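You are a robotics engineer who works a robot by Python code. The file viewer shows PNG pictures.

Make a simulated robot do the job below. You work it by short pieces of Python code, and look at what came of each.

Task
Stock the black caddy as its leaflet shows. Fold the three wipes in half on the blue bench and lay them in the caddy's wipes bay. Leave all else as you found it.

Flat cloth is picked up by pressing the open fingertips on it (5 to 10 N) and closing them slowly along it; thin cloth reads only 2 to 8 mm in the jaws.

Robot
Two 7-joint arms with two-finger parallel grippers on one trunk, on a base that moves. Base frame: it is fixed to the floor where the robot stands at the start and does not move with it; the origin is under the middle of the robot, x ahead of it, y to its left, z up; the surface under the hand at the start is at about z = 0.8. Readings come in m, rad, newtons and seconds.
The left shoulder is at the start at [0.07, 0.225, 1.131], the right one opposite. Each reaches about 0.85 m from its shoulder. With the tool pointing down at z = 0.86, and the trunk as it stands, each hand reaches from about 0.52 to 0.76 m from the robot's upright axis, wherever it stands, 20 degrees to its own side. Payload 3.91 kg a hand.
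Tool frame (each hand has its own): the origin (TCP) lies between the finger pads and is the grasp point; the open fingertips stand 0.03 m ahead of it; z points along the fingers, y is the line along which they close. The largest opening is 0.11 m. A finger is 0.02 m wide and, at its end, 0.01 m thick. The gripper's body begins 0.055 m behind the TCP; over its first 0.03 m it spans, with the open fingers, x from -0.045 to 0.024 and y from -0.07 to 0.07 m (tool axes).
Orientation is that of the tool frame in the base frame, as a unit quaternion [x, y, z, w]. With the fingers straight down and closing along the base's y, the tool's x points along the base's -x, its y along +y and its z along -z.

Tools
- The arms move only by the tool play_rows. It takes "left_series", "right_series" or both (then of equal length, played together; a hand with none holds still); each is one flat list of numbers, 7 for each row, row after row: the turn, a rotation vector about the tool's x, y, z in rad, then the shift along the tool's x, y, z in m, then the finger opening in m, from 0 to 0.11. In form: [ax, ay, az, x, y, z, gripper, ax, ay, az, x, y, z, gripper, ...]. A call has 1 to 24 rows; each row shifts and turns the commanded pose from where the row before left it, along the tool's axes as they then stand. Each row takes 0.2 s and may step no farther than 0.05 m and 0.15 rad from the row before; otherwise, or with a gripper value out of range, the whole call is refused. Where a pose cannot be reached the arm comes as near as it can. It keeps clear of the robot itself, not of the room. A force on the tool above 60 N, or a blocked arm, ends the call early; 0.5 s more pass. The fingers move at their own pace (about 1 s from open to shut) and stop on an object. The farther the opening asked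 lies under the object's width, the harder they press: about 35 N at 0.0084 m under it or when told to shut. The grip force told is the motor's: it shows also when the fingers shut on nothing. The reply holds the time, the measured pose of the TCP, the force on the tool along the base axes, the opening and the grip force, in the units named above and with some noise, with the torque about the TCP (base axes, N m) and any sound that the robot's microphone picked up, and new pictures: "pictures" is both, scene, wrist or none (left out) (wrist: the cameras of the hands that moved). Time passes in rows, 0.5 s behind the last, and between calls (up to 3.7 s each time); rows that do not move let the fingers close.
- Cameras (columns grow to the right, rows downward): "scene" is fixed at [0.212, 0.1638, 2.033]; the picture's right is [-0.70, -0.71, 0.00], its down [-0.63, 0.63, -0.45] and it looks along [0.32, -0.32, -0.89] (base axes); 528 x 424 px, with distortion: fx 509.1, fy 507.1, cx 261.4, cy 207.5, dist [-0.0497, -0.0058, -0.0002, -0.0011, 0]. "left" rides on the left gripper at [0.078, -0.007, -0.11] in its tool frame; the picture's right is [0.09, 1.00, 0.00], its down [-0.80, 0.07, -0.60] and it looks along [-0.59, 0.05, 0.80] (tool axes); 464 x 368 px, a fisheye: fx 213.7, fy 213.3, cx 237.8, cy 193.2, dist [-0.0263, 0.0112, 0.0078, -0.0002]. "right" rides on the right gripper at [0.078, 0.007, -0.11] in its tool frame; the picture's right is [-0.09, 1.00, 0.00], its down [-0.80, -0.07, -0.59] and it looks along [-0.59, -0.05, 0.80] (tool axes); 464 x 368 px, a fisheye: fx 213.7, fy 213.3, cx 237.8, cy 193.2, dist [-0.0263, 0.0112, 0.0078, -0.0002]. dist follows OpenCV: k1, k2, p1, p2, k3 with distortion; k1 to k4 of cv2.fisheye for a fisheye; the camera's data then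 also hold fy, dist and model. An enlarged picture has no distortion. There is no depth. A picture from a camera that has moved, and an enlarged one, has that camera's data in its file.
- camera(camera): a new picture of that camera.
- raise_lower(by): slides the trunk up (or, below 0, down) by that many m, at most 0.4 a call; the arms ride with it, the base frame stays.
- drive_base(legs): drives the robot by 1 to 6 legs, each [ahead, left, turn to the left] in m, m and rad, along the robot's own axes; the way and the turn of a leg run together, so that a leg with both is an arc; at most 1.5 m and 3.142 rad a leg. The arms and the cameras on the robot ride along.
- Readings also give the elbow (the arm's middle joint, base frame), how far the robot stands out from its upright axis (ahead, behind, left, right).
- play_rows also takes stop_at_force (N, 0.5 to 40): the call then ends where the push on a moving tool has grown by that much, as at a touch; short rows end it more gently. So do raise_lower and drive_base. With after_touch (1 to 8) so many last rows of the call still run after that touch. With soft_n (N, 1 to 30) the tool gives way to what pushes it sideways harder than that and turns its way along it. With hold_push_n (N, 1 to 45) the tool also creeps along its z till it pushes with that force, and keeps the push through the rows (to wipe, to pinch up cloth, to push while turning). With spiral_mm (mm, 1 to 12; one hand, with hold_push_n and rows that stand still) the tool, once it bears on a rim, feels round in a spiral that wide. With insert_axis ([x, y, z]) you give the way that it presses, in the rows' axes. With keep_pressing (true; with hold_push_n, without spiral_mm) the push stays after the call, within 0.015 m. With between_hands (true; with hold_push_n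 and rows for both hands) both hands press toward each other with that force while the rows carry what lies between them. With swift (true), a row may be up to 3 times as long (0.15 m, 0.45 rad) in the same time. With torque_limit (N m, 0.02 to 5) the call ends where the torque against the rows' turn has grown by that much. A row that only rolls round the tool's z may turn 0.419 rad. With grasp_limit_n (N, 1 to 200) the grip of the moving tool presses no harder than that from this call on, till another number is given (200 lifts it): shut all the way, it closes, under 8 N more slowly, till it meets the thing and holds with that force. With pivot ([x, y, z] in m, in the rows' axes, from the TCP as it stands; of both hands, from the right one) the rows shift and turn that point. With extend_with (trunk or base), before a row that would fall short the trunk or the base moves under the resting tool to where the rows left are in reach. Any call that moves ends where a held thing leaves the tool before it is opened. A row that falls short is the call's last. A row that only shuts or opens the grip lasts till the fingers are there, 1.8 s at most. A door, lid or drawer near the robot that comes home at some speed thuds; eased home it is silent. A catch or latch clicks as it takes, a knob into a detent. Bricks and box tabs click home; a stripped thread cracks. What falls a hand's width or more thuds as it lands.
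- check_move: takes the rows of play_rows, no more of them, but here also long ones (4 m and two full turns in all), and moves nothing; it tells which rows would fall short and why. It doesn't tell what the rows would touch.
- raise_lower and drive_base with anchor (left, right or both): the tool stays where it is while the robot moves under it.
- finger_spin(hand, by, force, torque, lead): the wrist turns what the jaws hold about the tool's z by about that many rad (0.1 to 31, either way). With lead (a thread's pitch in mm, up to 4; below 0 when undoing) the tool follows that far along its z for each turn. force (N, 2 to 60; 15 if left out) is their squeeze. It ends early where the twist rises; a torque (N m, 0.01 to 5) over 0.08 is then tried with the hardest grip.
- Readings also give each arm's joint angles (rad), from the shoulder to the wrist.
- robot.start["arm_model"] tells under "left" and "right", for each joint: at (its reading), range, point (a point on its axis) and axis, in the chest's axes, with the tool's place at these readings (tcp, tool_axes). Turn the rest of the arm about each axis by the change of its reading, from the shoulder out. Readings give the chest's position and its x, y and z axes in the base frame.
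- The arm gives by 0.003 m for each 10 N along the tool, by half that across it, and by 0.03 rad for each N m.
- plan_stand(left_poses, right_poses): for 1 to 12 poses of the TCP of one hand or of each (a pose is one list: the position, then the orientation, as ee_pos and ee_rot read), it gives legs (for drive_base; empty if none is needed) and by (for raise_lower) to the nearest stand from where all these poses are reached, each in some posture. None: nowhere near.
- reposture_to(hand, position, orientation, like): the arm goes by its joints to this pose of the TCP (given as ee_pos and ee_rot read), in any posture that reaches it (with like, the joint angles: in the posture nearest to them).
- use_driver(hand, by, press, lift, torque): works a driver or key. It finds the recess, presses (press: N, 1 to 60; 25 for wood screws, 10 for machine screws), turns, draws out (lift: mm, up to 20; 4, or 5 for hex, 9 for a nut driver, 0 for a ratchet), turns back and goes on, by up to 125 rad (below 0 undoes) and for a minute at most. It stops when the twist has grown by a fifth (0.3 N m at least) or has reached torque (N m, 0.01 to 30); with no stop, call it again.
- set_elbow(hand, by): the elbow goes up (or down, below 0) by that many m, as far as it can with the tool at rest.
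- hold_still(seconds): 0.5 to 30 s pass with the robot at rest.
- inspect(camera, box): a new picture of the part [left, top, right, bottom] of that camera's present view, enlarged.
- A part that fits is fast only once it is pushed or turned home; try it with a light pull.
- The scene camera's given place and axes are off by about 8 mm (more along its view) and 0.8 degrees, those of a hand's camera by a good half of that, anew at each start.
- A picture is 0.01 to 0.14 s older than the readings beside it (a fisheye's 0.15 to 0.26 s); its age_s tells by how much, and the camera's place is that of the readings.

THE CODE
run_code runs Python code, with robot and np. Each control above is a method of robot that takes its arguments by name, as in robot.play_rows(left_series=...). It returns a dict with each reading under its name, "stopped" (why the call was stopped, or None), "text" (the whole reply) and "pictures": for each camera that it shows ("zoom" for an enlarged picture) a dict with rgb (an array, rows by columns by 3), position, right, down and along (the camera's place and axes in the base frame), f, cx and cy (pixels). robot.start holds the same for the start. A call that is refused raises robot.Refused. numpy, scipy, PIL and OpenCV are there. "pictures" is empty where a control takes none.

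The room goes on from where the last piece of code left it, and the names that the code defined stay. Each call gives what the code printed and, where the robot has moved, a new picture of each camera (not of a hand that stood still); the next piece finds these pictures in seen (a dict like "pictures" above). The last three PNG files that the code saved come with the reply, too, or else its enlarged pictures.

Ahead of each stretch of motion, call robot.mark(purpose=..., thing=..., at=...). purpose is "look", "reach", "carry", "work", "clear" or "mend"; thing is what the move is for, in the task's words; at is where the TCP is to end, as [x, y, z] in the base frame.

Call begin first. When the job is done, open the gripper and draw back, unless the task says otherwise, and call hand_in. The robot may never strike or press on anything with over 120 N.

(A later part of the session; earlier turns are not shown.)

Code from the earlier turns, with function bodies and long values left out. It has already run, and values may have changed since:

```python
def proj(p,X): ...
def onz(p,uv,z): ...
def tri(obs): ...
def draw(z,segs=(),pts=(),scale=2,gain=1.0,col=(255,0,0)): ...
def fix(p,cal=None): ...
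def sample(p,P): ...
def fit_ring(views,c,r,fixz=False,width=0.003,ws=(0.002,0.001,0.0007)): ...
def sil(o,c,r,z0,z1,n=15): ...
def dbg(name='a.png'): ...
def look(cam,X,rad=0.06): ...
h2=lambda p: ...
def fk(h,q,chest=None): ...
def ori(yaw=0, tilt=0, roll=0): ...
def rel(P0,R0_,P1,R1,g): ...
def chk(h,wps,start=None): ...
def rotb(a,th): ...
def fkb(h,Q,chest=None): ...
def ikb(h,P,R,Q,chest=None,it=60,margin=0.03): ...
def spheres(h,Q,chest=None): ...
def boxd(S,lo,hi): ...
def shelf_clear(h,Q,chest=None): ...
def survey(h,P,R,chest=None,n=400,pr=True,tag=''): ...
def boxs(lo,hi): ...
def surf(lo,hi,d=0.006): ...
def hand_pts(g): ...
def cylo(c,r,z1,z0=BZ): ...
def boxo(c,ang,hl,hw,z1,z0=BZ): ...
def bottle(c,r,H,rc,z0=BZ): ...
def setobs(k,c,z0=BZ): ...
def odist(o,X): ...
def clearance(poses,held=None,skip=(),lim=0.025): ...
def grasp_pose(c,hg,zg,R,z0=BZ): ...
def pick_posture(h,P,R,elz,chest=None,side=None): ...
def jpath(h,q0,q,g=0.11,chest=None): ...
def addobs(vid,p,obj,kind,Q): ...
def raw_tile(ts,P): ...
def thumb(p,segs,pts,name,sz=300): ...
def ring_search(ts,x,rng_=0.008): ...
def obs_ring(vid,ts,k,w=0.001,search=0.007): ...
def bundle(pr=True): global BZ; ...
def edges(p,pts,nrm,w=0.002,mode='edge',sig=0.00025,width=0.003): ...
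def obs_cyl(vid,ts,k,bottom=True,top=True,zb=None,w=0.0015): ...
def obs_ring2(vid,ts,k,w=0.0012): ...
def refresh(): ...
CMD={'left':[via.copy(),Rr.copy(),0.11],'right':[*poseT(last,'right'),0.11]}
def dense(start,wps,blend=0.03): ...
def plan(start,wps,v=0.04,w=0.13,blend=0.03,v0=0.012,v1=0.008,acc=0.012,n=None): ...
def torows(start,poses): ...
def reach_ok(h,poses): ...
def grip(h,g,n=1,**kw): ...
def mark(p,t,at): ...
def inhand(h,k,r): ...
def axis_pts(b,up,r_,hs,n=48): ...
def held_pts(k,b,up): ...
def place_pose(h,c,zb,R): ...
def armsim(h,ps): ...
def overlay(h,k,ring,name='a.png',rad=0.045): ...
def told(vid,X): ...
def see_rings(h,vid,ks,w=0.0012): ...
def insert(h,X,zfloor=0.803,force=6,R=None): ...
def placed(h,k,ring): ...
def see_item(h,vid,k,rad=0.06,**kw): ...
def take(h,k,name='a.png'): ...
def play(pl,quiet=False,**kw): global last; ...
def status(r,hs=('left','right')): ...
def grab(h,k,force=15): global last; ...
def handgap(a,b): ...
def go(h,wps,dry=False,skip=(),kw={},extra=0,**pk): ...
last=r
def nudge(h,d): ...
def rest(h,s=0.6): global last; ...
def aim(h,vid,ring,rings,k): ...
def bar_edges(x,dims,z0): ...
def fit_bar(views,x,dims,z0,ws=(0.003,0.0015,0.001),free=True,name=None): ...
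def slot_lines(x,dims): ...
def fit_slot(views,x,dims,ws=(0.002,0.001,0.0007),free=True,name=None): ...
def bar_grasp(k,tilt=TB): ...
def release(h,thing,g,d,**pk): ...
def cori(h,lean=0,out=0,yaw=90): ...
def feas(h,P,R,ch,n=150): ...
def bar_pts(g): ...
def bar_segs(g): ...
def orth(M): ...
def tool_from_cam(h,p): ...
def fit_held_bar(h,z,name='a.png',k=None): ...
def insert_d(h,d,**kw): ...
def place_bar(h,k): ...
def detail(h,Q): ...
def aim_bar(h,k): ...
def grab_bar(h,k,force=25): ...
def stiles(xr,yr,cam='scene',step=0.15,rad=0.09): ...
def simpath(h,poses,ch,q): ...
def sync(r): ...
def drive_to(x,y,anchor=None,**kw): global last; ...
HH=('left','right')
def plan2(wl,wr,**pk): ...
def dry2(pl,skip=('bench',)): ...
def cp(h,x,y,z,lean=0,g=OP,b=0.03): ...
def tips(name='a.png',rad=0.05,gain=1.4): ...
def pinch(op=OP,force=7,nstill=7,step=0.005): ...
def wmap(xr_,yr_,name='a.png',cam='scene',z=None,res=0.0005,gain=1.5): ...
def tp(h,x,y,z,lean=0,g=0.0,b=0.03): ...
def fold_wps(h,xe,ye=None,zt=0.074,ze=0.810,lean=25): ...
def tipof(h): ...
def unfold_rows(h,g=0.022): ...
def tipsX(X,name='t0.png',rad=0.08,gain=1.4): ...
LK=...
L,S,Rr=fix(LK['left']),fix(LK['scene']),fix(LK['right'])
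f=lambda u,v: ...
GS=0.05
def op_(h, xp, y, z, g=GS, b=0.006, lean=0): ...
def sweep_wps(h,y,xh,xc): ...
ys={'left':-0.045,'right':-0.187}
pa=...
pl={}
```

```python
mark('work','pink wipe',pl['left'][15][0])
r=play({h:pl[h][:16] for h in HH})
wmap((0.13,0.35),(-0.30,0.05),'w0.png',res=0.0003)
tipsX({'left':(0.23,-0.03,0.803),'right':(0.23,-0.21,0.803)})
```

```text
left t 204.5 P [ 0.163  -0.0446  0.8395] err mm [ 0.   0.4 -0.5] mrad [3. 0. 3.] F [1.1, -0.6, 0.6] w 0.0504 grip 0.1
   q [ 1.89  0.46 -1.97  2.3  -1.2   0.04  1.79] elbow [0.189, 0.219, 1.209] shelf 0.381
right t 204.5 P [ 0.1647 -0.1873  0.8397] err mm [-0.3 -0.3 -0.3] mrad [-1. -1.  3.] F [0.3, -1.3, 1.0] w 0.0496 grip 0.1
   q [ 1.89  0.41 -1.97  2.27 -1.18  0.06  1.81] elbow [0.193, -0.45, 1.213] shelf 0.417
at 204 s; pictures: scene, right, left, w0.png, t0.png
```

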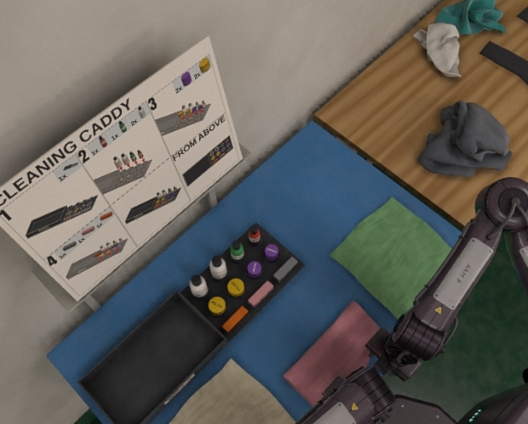

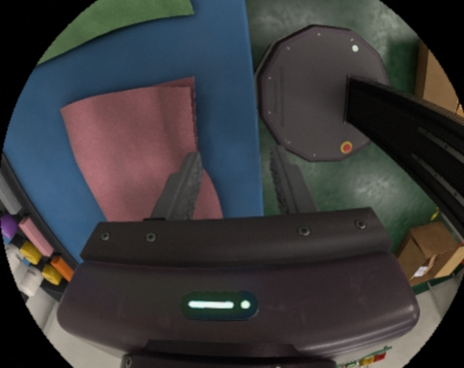

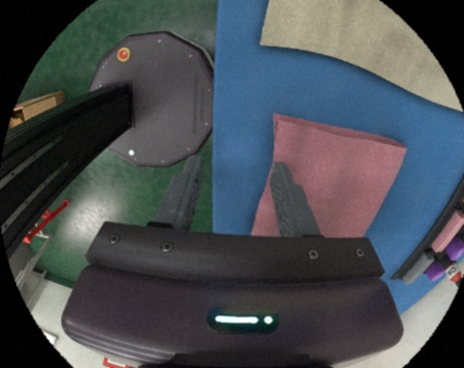

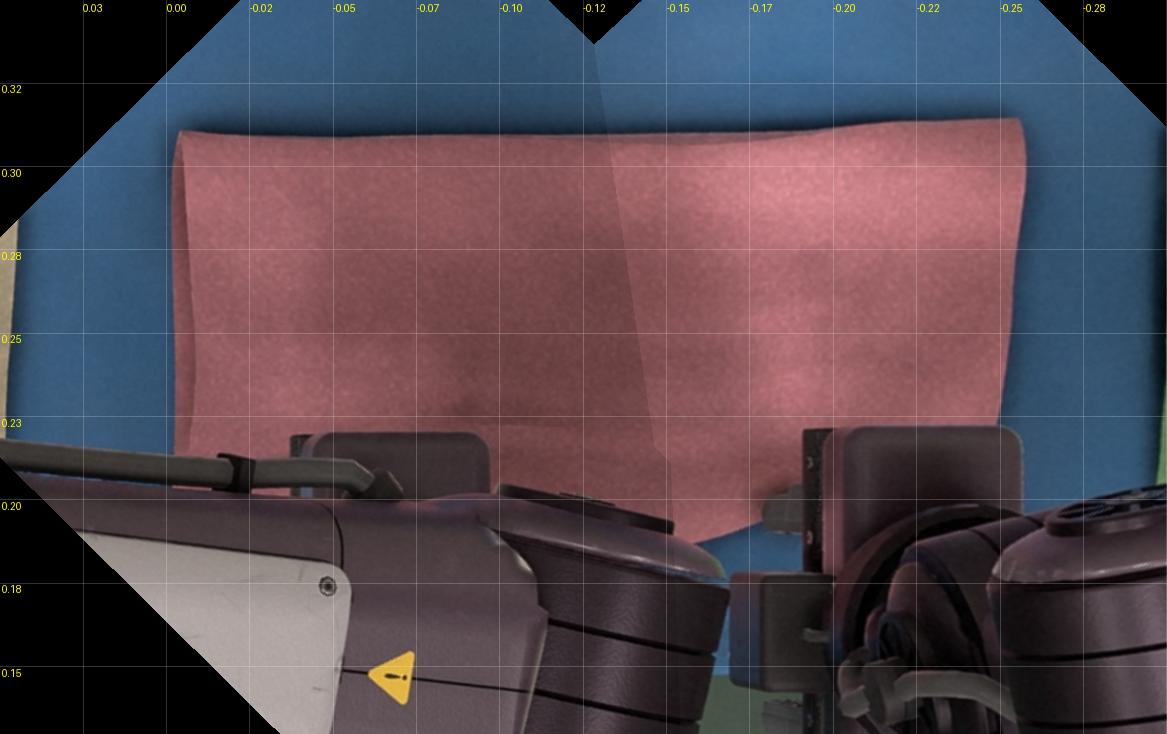

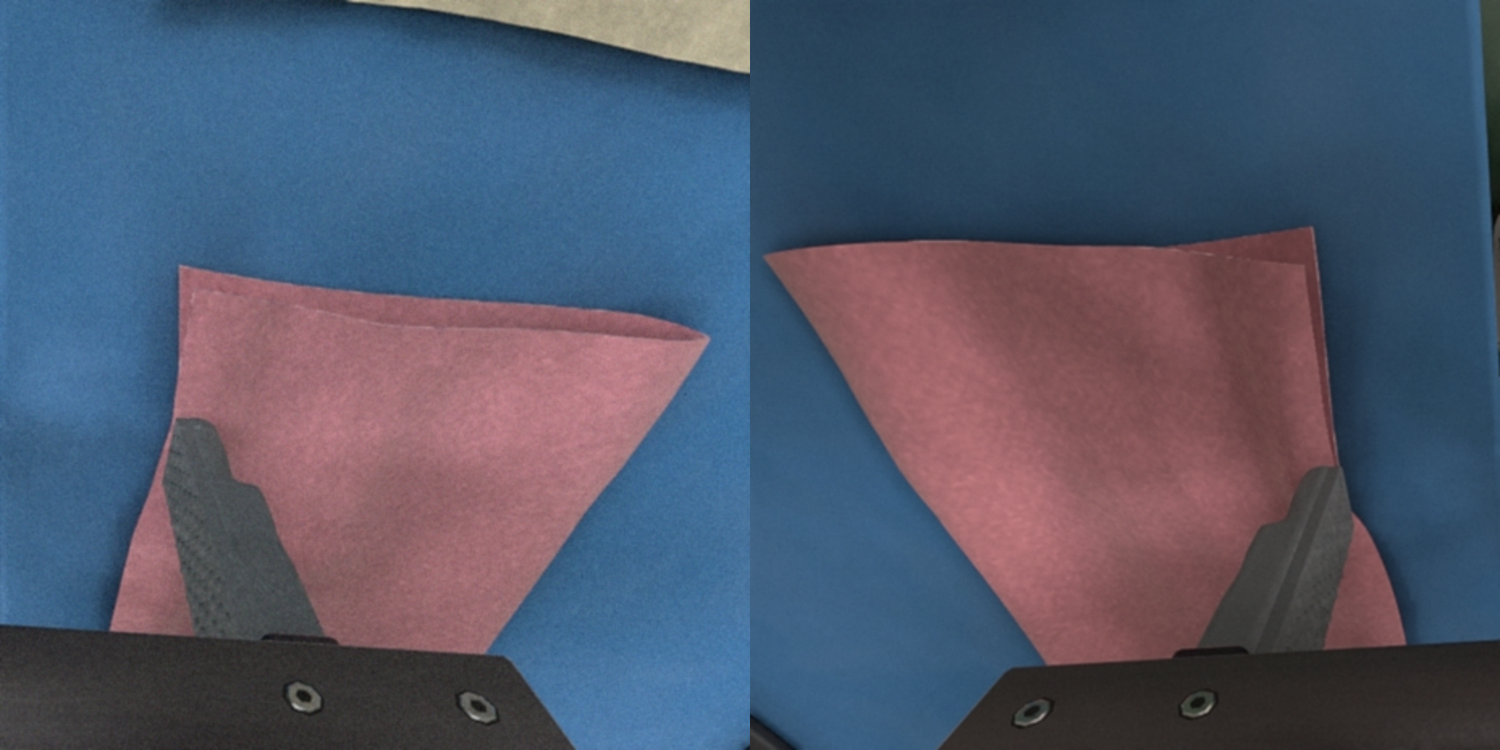

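```python
OP2=0.030
pl={}
for h,yf,xf in (('left',-0.028,0.3105),('right',-0.232,0.314)):
    T=tipof(h); xt=xf-0.006-OP2/2
    pl[h]=plan(CMD[h],[tp(h,T[0]-0.001,T[1],0.84,0,GS,0.02),tp(h,xt-0.004,yf,0.84,0,OP2,0.02),tp(h,xt,yf,0.815,0,OP2,0)],v=0.035,n=9)
dry2(pl)
mark('reach','pink wipe',pl['left'][-1][0])
r=play(pl)
wmap((0.13,0.35),(-0.30,0.05),'w0.png',res=0.0003)
tipsX({'left':(0.27,-0.03,0.803),'right':(0.27,-0.23,0.803)},rad=0.09)
```

```text
9 rows; every row is in reach gap 0.048
   left {}
   sim: shelf 0.294 err 0.0 end q [ 1.9   0.46 -2.04  1.88 -1.18  0.18  1.39] elbow z min 1.21
   right {}
   sim: shelf 0.296 err 0.0 end q [ 1.92  0.5  -2.07  1.89 -1.17  0.19  1.35] elbow z min 1.21
left t 206.7 P [ 0.289  -0.0277  0.8449] err mm [-0.5  0.3 -0.1] mrad [ 0. -3.  3.] F [0.2, -1.6, -0.2] w 0.0316 grip 0.2
   q [ 1.9   0.48 -2.04  1.9  -1.19  0.17  1.4 ] elbow [0.187, 0.224, 1.212] shelf 0.297
right t 206.7 P [ 0.2927 -0.2325  0.8451] err mm [-0.3 -0.5  0.1] mrad [-4. -1.  3.] F [-3.0, -0.4, 1.1] w 0.0316 grip 0.1
   q [ 1.92  0.5  -2.07  1.91 -1.17  0.18  1.36] elbow [0.181, -0.477, 1.217] shelf 0.300
at 207 s; pictures: scene, right, left, w0.png, t0.png
```

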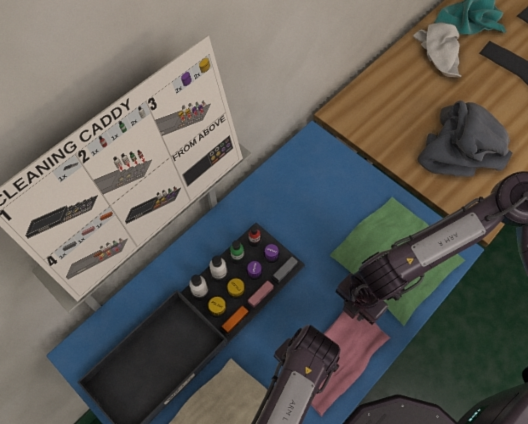

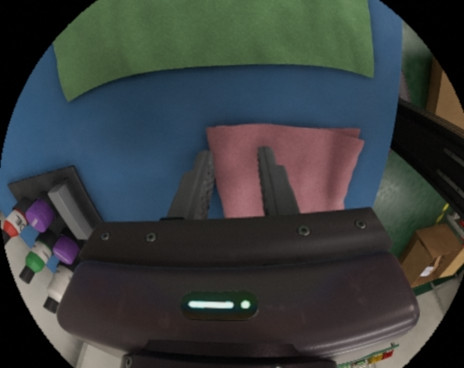

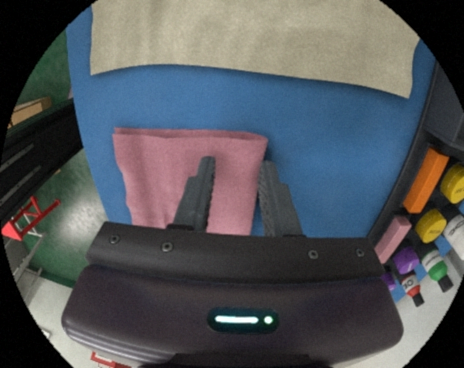

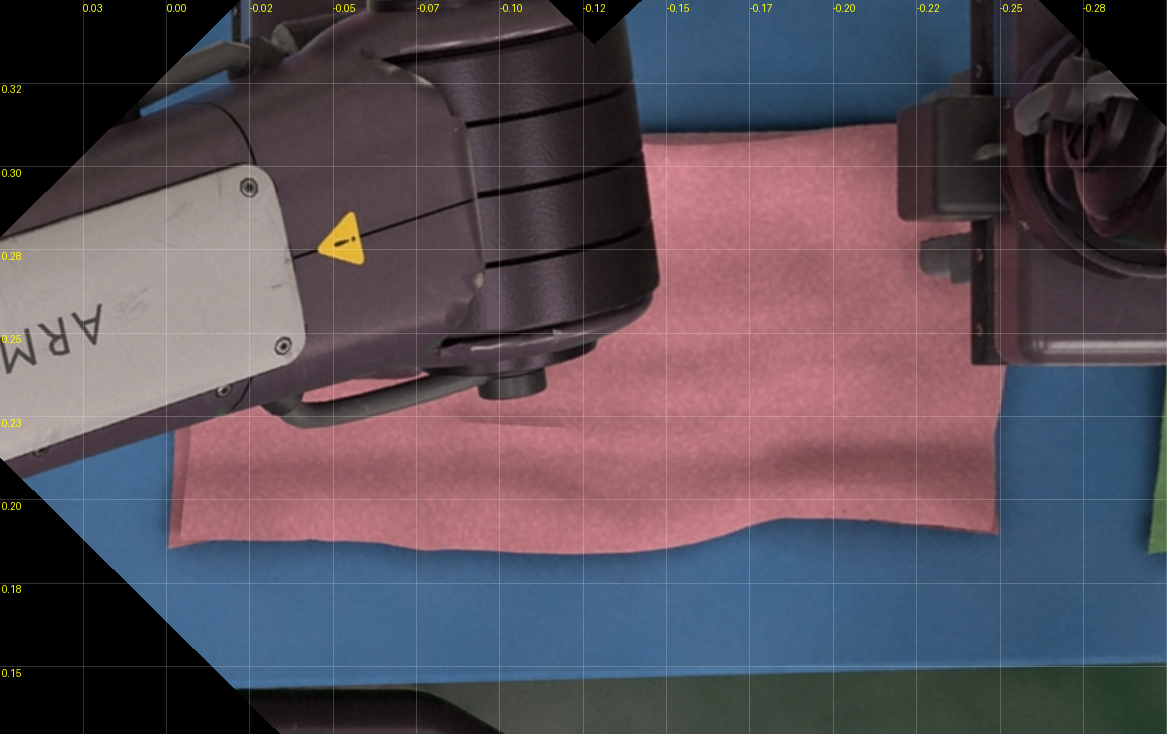

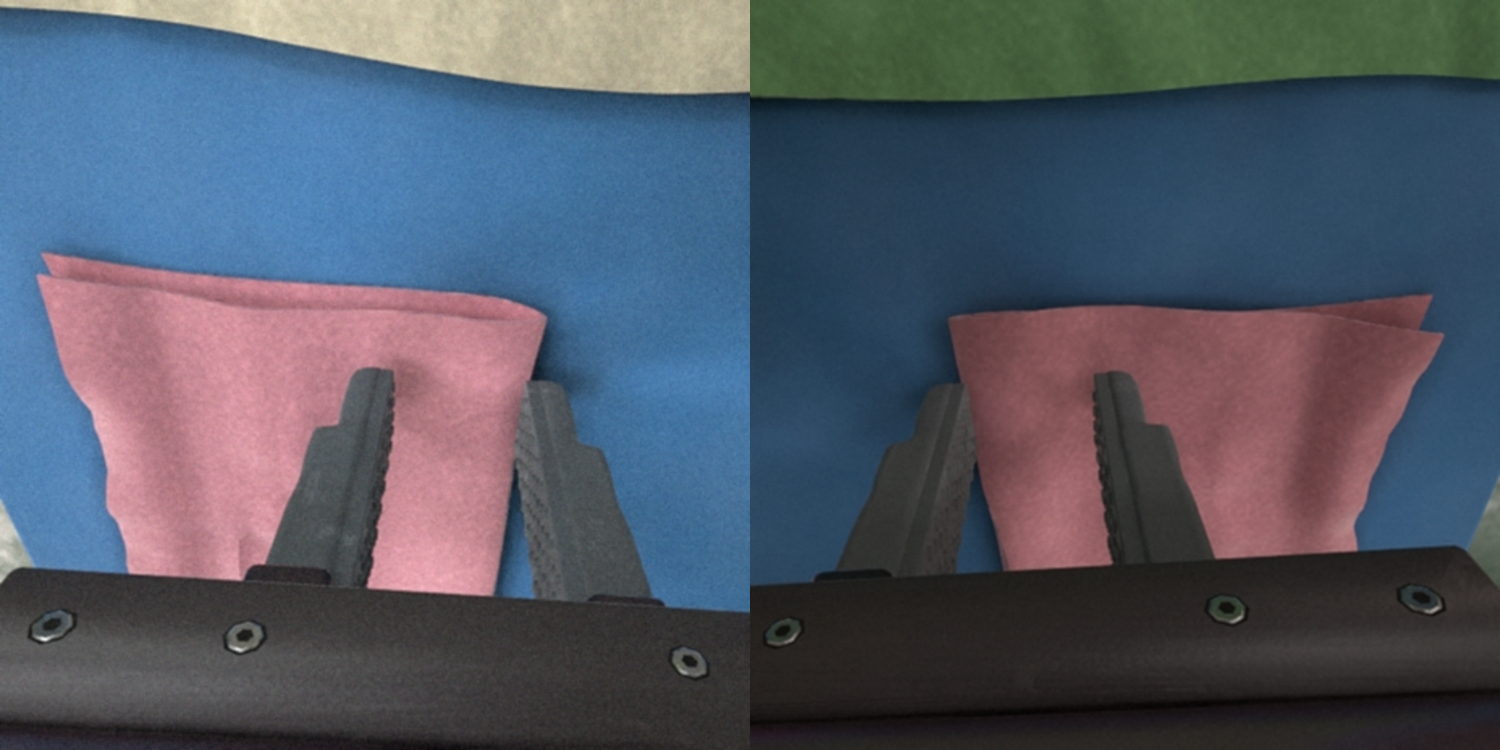

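```python
def pinch2(op=OP2,force=7,nstill=7,step=0.004,dx=-0.002,keep=1.0):
    gs=list(np.arange(op-step,0.0055,-step))+[0.0]
    pl={}
    for h in HH:
        P,R,_=CMD[h]; P0=P+[dx,0,0]; rows=[(P0,R,op)]*nstill; gp=op
        for g in gs:
            rows.append((P0+[-keep*(op-gp)/2,0,0],R,float(g))); gp=max(g,0.004)
        Pe=P0+[-keep*(op-gp)/2,0,0]
        rows+=[(Pe,R,0.0)]*3; pl[h]=rows
    return play(pl,hold_push_n=force,grasp_limit_n=40)
mark('reach','pink wipe',CMD['left'][0]+[-0.015,0,-0.012])
r=pinch2()
print(r['text'][-600:])
wmap((0.13,0.35),(-0.30,0.05),'w0.png',res=0.0003)
tipsX({'left':(0.26,-0.03,0.803),'right':(0.26,-0.23,0.803)},rad=0.09); tips('t1.png',rad=0.04)
```

```text
left t 210.8 P [ 0.2757 -0.0287  0.8328] err mm [0. 0. 0.] mrad [-3. -8.  3.] F [2.8, -1.6, 6.1] w 0.0022 grip 34.9
   q [ 1.87  0.49 -2.04  1.95 -1.18  0.12  1.43] elbow [0.188, 0.226, 1.204] shelf 0.309
right t 210.8 P [ 0.2801 -0.232   0.8325] err mm [0. 0. 0.] mrad [ -1. -13.   3.] F [1.3, -1.7, 6.0] w 0.0 grip 27.0
   q [ 1.9   0.51 -2.07  1.95 -1.16  0.13  1.39] elbow [0.181, -0.48, 1.209] shelf 0.312
 [1.21, -1.83, 6.16]
right_ft_torque: [0.29, -0.39, 0.16]
right_gripper_width: 0.0
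right_finger_force: 27.0
right_joint angles: [1.897, 0.511, -2.07, 1.95, -1.157, 0.127, 1.391]
right_elbow: [0.181, -0.48, 1.209]
left joints allow a turn about the tool's z of: [4.538, -1.571]
right joints allow a turn about the tool's z of: [1.571, -4.538]
trunk travel left (down, up): [-0.626, 0.314]
robot x, y, heading: [-0.1454, -0.1177, -0.004]
stands out: [0.48, 0.26, 0.42, 0.43]
chest position: [-0.1422, -0.1232, 1.1311]
chest axes: [[1.0, -0.0023, -0.0041], [0.0023, 1.0, 0.0003], [0.0041, -0.0003, 1.0]]
at 211 s; pictures: scene, right, left, w0.png, t0.png, t1.png
```

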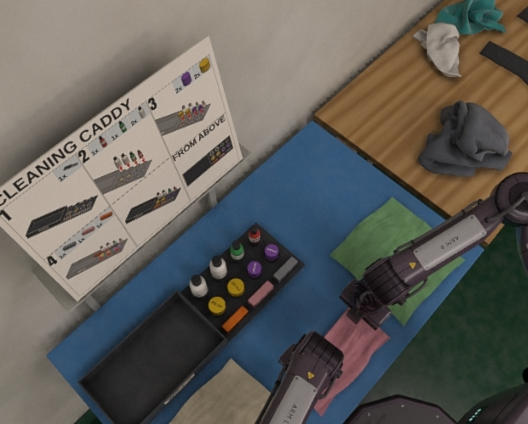

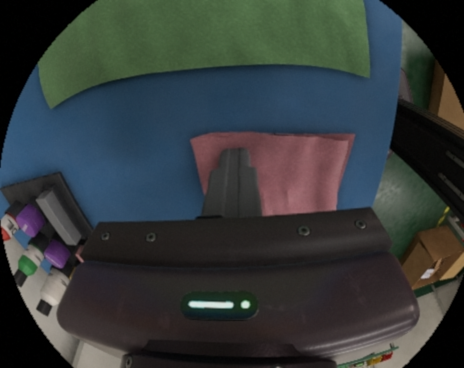

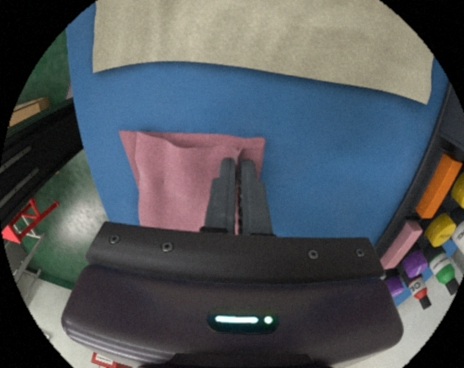

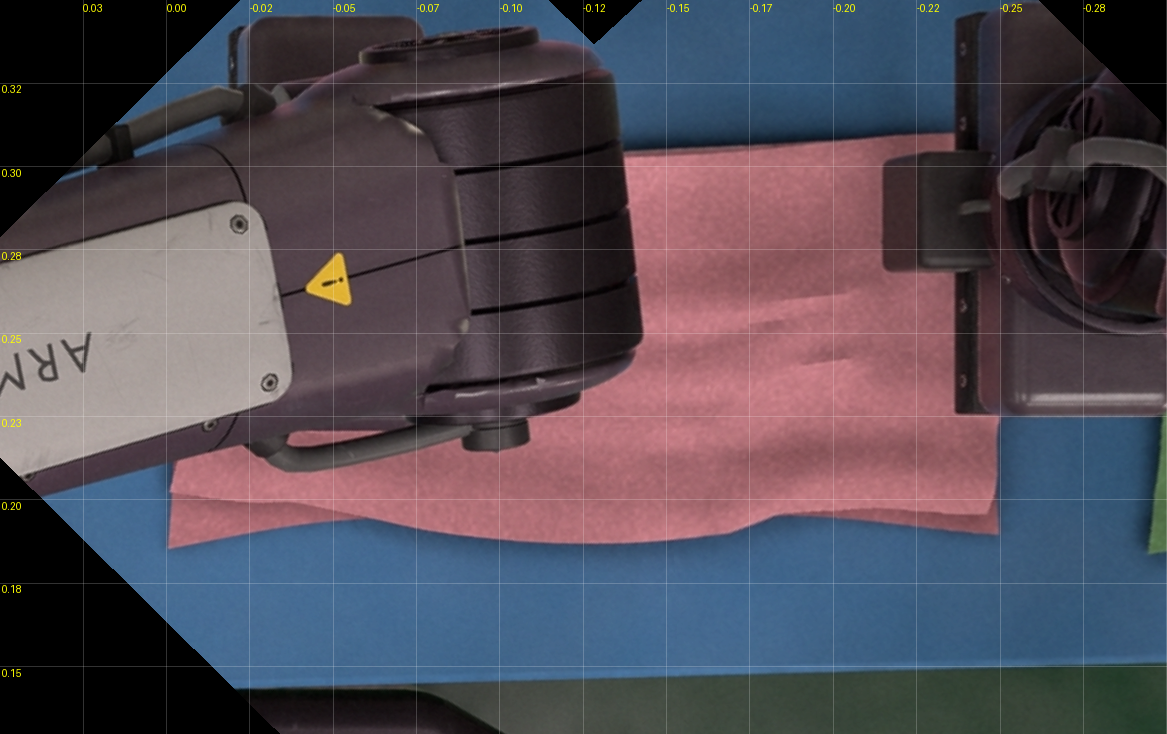

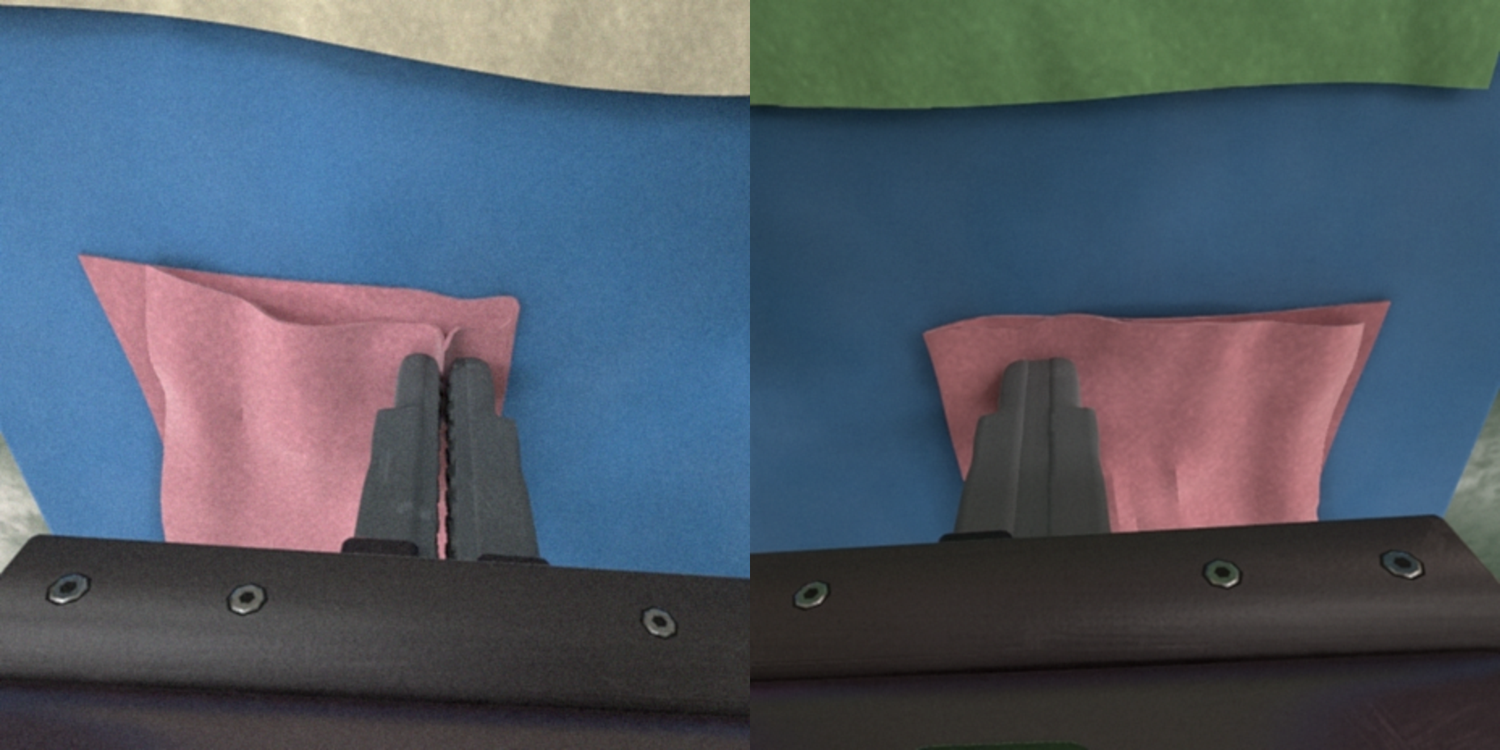

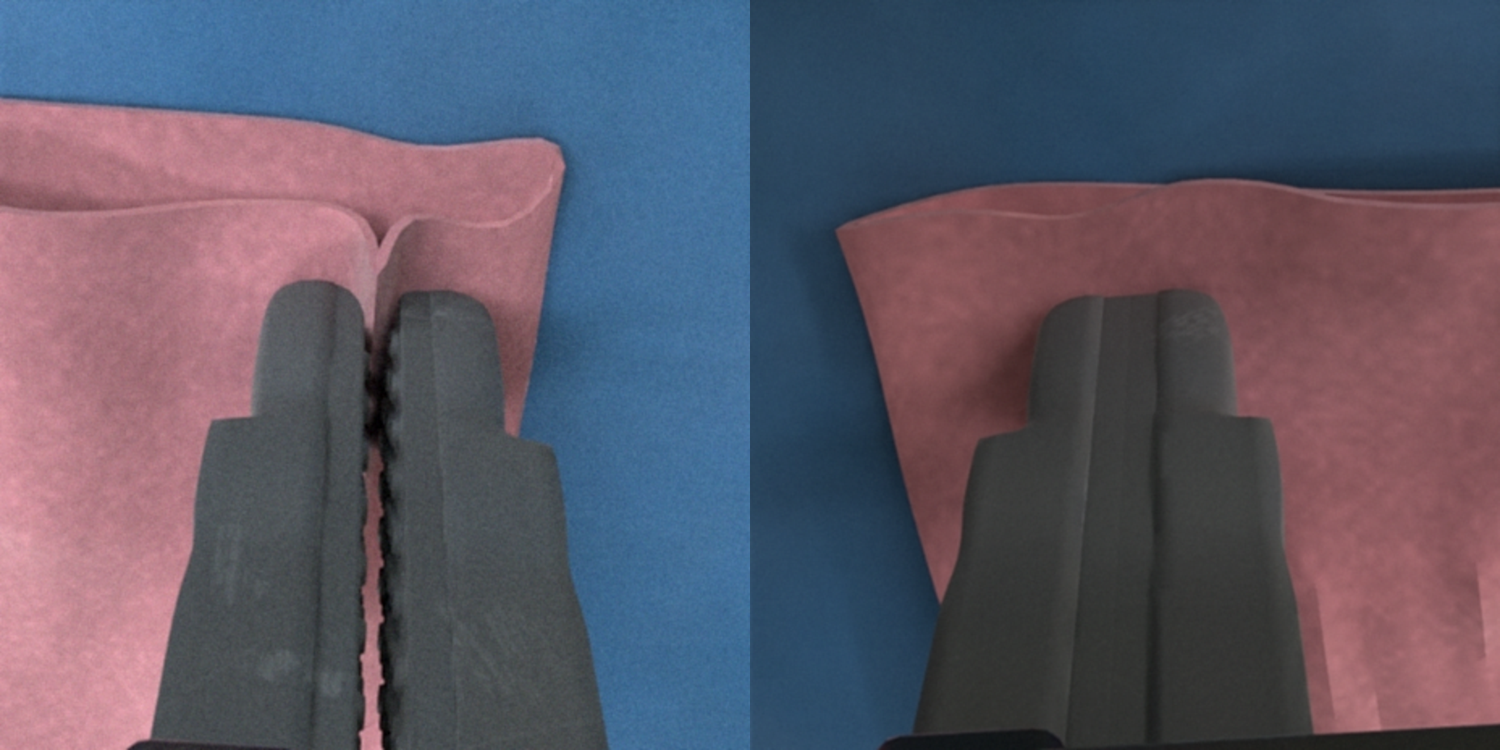

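```python
for h in HH: CMD[h][0]=CMD[h][0]+np.array([0,0,-0.002])
CMD['left'][0][0]=0.2745; CMD['right'][0][0]=0.278
PL,RL,_=CMD['left']; PR,RR,_=CMD['right']
gl=[0.006,0.011,0.016,0.021,0.026,0.031,0.031]
rl=[(PL,RL,g) for g in gl]
rl+=plan(rl[-1],[(PL+[0,0,0.016],RL,0.031,0.005),(np.array([0.291,-0.028,0.850]),RL,0.031,0)],v=0.01,n=4)
rr=[(PR,RR,0.0)]*2+plan(CMD['right'],[(PR+[0,0,0.016],RR,0.0,0.005),(np.array([0.296,-0.232,0.850]),RR,0.031,0)],v=0.01,n=9)
mark('mend','pink wipe',rl[-1][0])
r=play({'left':rl,'right':rr})
wmap((0.13,0.35),(-0.30,0.05),'w0.png',res=0.0003)
tipsX({'left':(0.26,-0.03,0.803),'right':(0.26,-0.23,0.803)},rad=0.09); tipsX({'left':(0.29,-0.02,0.803),'right':(0.29,-0.24,0.803)},'t1.png',rad=0.04)
```

```text
left t 218.7 P [ 0.291  -0.0268  0.8495] err mm [ 0.   1.2 -0.5] mrad [4. 1. 3.] F [-0.6, -1.6, -1.0] w 0.0312 grip 0.0
   q [ 1.9   0.48 -2.02  1.9  -1.21  0.18  1.39] elbow [0.186, 0.225, 1.211] shelf 0.294
right t 218.7 P [ 0.2963 -0.2326  0.8488] err mm [ 0.3 -0.6 -1.2] mrad [ 1. -1.  3.] F [-2.5, 0.5, 1.7] w 0.031 grip 0.1
   q [ 1.92  0.51 -2.05  1.9  -1.18  0.19  1.35] elbow [0.18, -0.479, 1.215] shelf 0.296
at 219 s; pictures: scene, right, left, w0.png, t0.png, t1.png
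```

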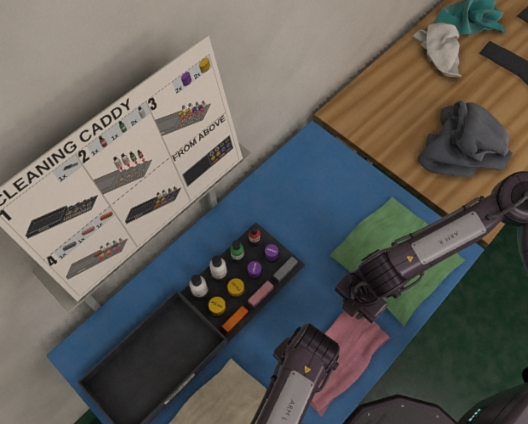

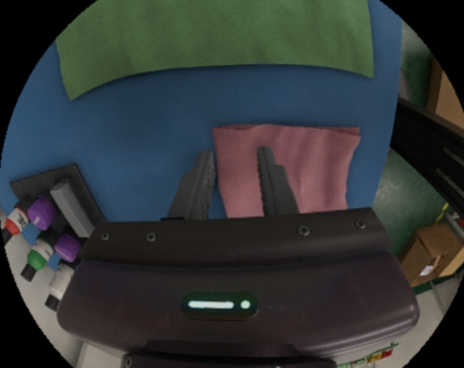

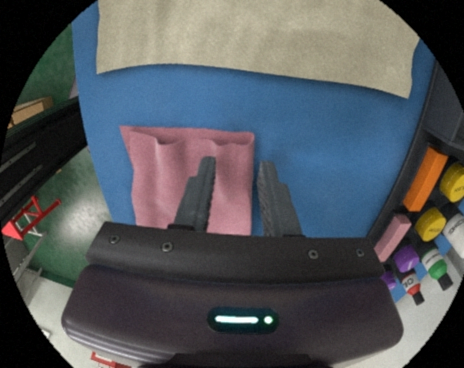

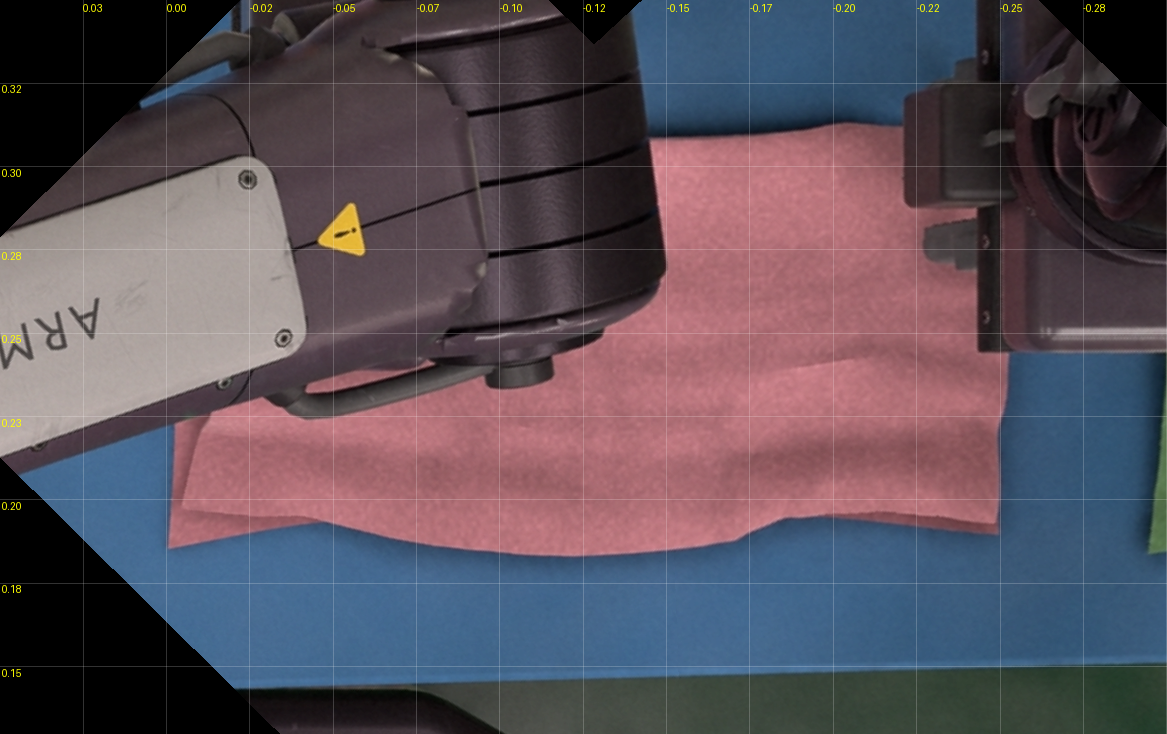

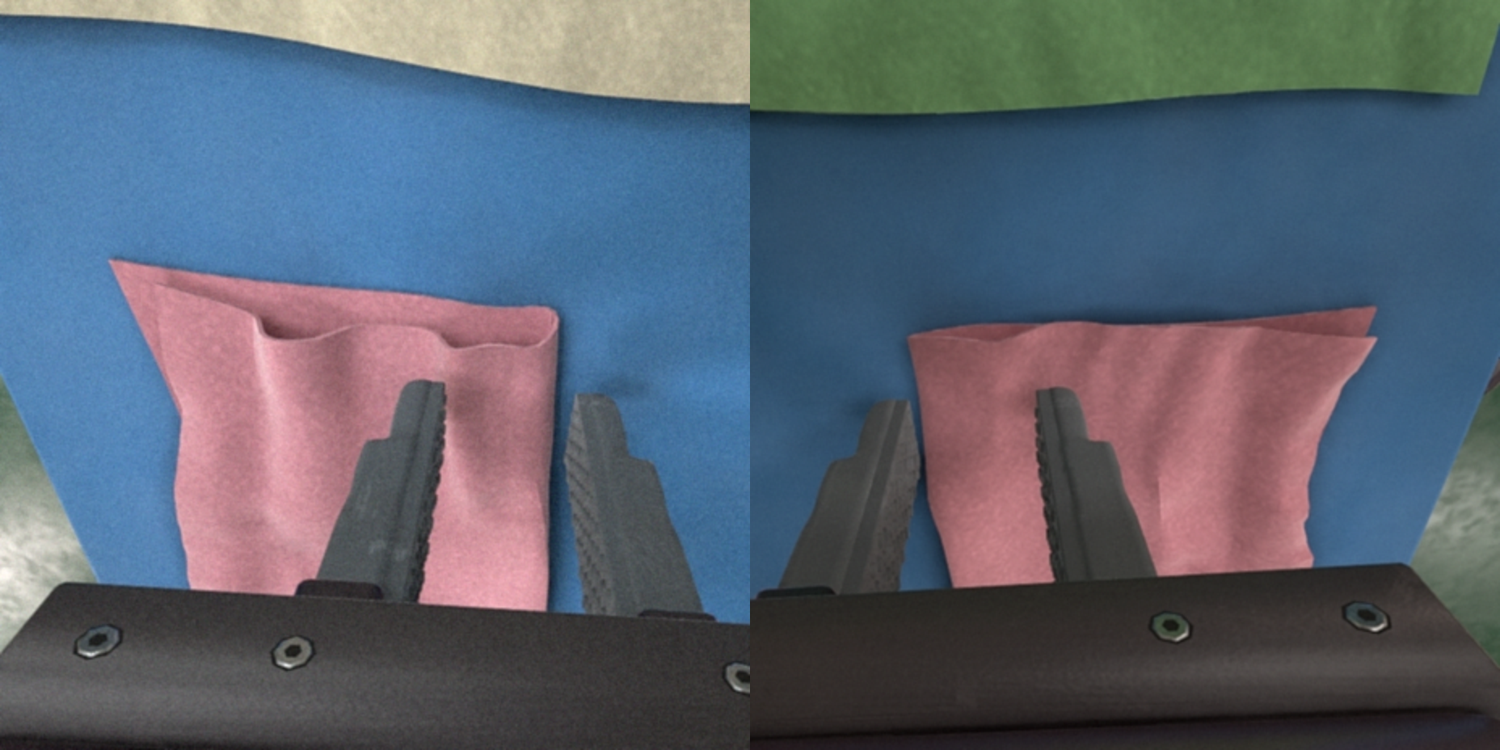

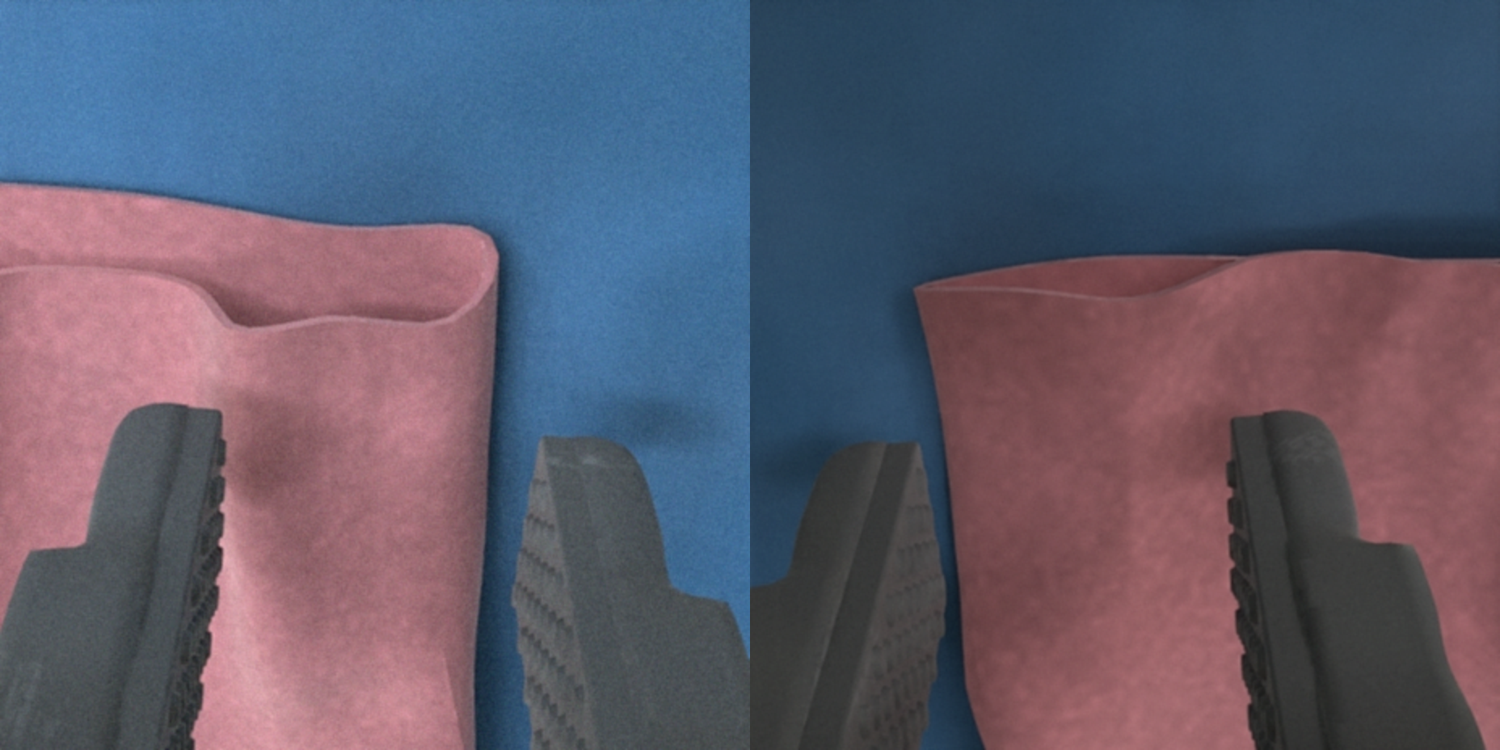

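```python
def edge_scan(h,ylist,xr=(0.27,0.34),z=0.807,col='pink'):
    zz=fix(look(h,np.array([np.mean(xr),np.mean(ylist),z]),0.05)); out=[]
    from scipy.ndimage import map_coordinates
    xs=np.arange(xr[0],xr[1],0.0002)
    for y in ylist:
        uv=proj(zz,np.c_[xs,np.full_like(xs,y),np.full_like(xs,z)])
        c=np.stack([map_coordinates(zz['rgb'][...,k].astype(float),[uv[:,1],uv[:,0]],order=1) for k in range(3)],1)
        m=(c[:,2]-c[:,0])/(c.sum(1)+1)>0.06    # blue bench
        i=np.where(m[1:]!=m[:-1])[0]
        out.append((y,[round(xs[k],4) for k in i][:4]))
    return out
for z in (0.804,0.808):
    print(z,edge_scan('left',[-0.012,-0.02,-0.028,-0.038],z=z)); print(z,edge_scan('right',[-0.248,-0.24,-0.232,-0.222],z=z))
```

```text
0.804 [(-0.012, [np.float64(0.3022)]), (-0.02, [np.float64(0.303)]), (-0.028, [np.float64(0.3036), np.float64(0.3092), np.float64(0.3194), np.float64(0.3196)]), (-0.038, [np.float64(0.3046), np.float64(0.3092), np.float64(0.323), np.float64(0.3236)])]
0.804 [(-0.248, [np.float64(0.3118)]), (-0.24, [np.float64(0.3116)]), (-0.232, [np.float64(0.3118), np.float64(0.3144), np.float64(0.3268)]), (-0.222, [np.float64(0.3122), np.float64(0.3142), np.float64(0.3318)])]
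0.808 [(-0.012, [np.float64(0.3018)]), (-0.02, [np.float64(0.3024)]), (-0.028, [np.float64(0.3032), np.float64(0.3082), np.float64(0.3208)]), (-0.038, [np.float64(0.3042), np.float64(0.3084), np.float64(0.3254)])]
0.808 [(-0.248, [np.float64(0.3112)]), (-0.24, [np.float64(0.311)]), (-0.232, [np.float64(0.3112), np.float64(0.3138), np.float64(0.327)]), (-0.222, [np.float64(0.3118), np.float64(0.3136), np.float64(0.3316)])]
at 219 s; pictures: 857_zoom.png, 859_zoom.png, 861_zoom.png
```

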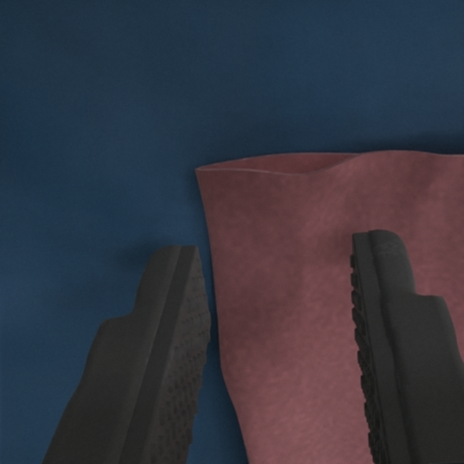

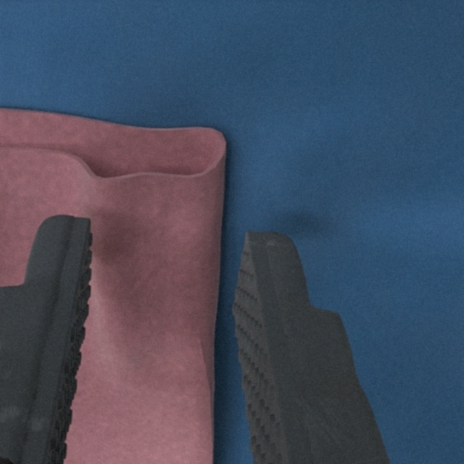

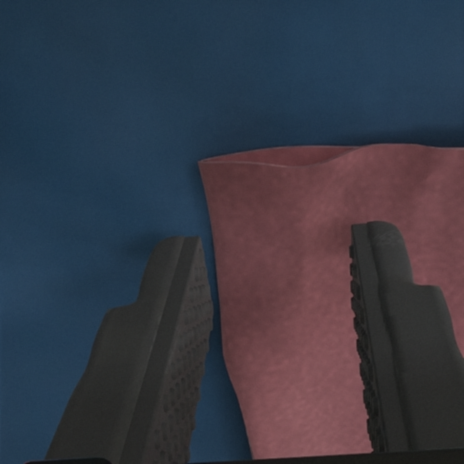

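```python
sync(last)
pl={}
for h,x,y in (('left',0.2925,-0.028),('right',0.3005,-0.232)):
    a=tp(h,x,y,0.816,-1.5,0.031)[:3]; b=tp(h,x,y,0.812,-1.5,0.031)[:3]
    pl[h]=[a,b]+[b]*6+[(b[0],b[1],g) for g in (0.027,0.023,0.019)]
mark('mend','pink wipe',[0.2925,-0.028,0.833])
r=play(pl,hold_push_n=6,grasp_limit_n=40)
tipsX({'left':(0.29,-0.02,0.803),'right':(0.298,-0.24,0.803)},'t1.png',rad=0.04)
```

```text
left t 221.8 P [ 0.2911 -0.0281  0.8321] err mm [0. 0. 0.] mrad [-0.  2. -3.] F [-3.1, 0.0, 4.3] w 0.0172 grip 1.0
   q [ 1.86  0.47 -2.03  1.85 -1.19  0.18  1.36] elbow [0.191, 0.22, 1.2] shelf 0.288
right t 221.8 P [ 0.3001 -0.2319  0.8328] err mm [0. 0. 0.] mrad [ 1.  1. -6.] F [-1.6, -0.4, 0.5] w 0.019 grip 0.0
   q [ 1.88  0.48 -2.06  1.84 -1.17  0.19  1.32] elbow [0.186, -0.473, 1.205] shelf 0.287
at 222 s; pictures: scene, right, left, t1.png
```

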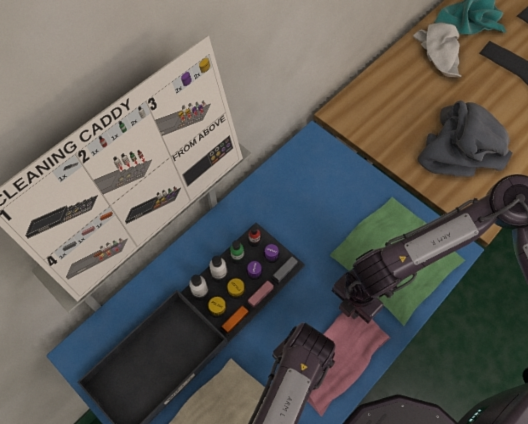

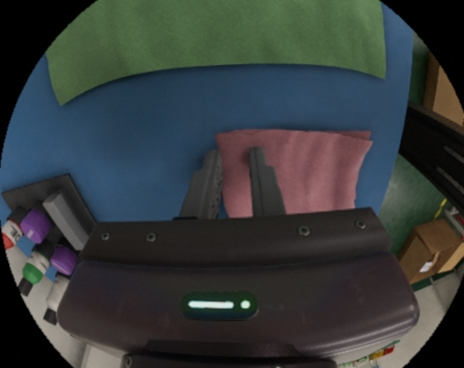

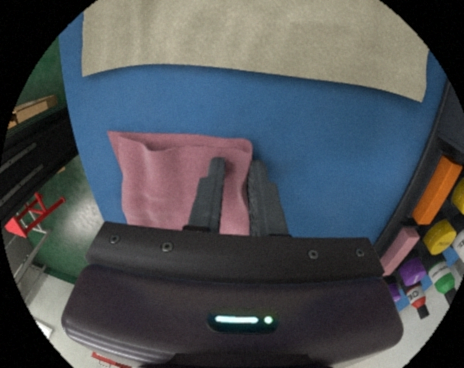

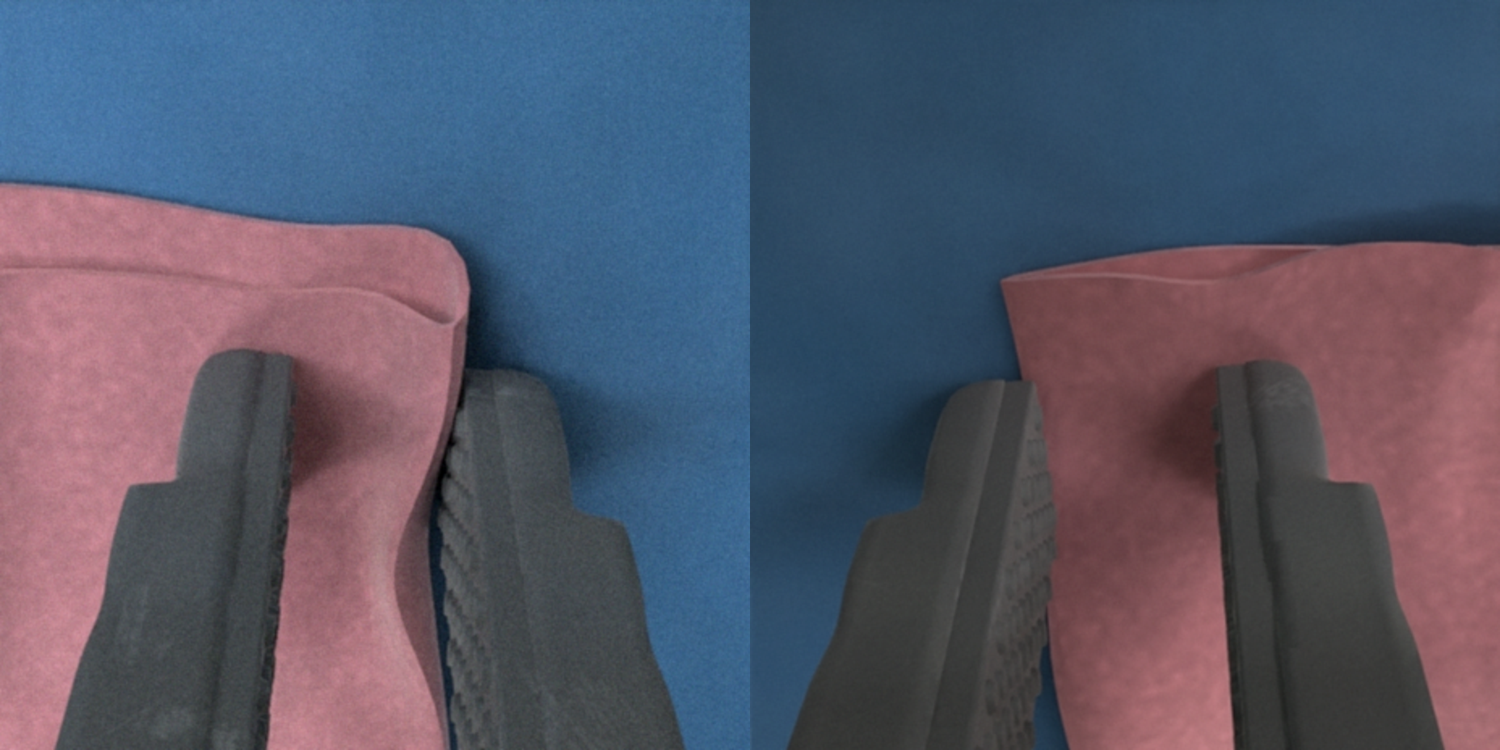

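```python
PL,RL,_=CMD['left']; PR,RR,_=CMD['right']
gl=[0.017]*8+[0.013,0.009,0.005,0.0]; gr=[0.025,0.031]+[0.031]*6+[0.027,0.023,0.019,0.015]
pl={'left':[(PL,RL,g) for g in gl],'right':[(PR+[0.001,0,0],RR,g) for g in gr]}
r=play(pl,hold_push_n=7,grasp_limit_n=40)
tipsX({'left':(0.29,-0.02,0.803),'right':(0.298,-0.24,0.803)},'t1.png',rad=0.04)
```

```text
left t 226.1 P [ 0.2939 -0.0284  0.8327] err mm [ 2.8 -0.3  0.6] mrad [-0.  5. -6.] F [-0.4, -0.4, 0.0] w 0.0024 grip 16.4
   q [ 1.86  0.46 -2.03  1.84 -1.2   0.18  1.35] elbow [0.192, 0.219, 1.2] shelf 0.285
right t 226.1 P [ 0.3024 -0.2317  0.8327] err mm [ 1.3  0.2 -0.1] mrad [ 3.  2. -7.] F [-0.6, -0.4, 0.3] w 0.0144 grip 0.5
   q [ 1.87  0.48 -2.06  1.83 -1.18  0.2   1.32] elbow [0.186, -0.473, 1.204] shelf 0.284
    ['stopped in row 12 (right hand): the held thing left the tool; the commanded pose is now the measured one']
at 226 s; pictures: scene, right, left, t1.png
```

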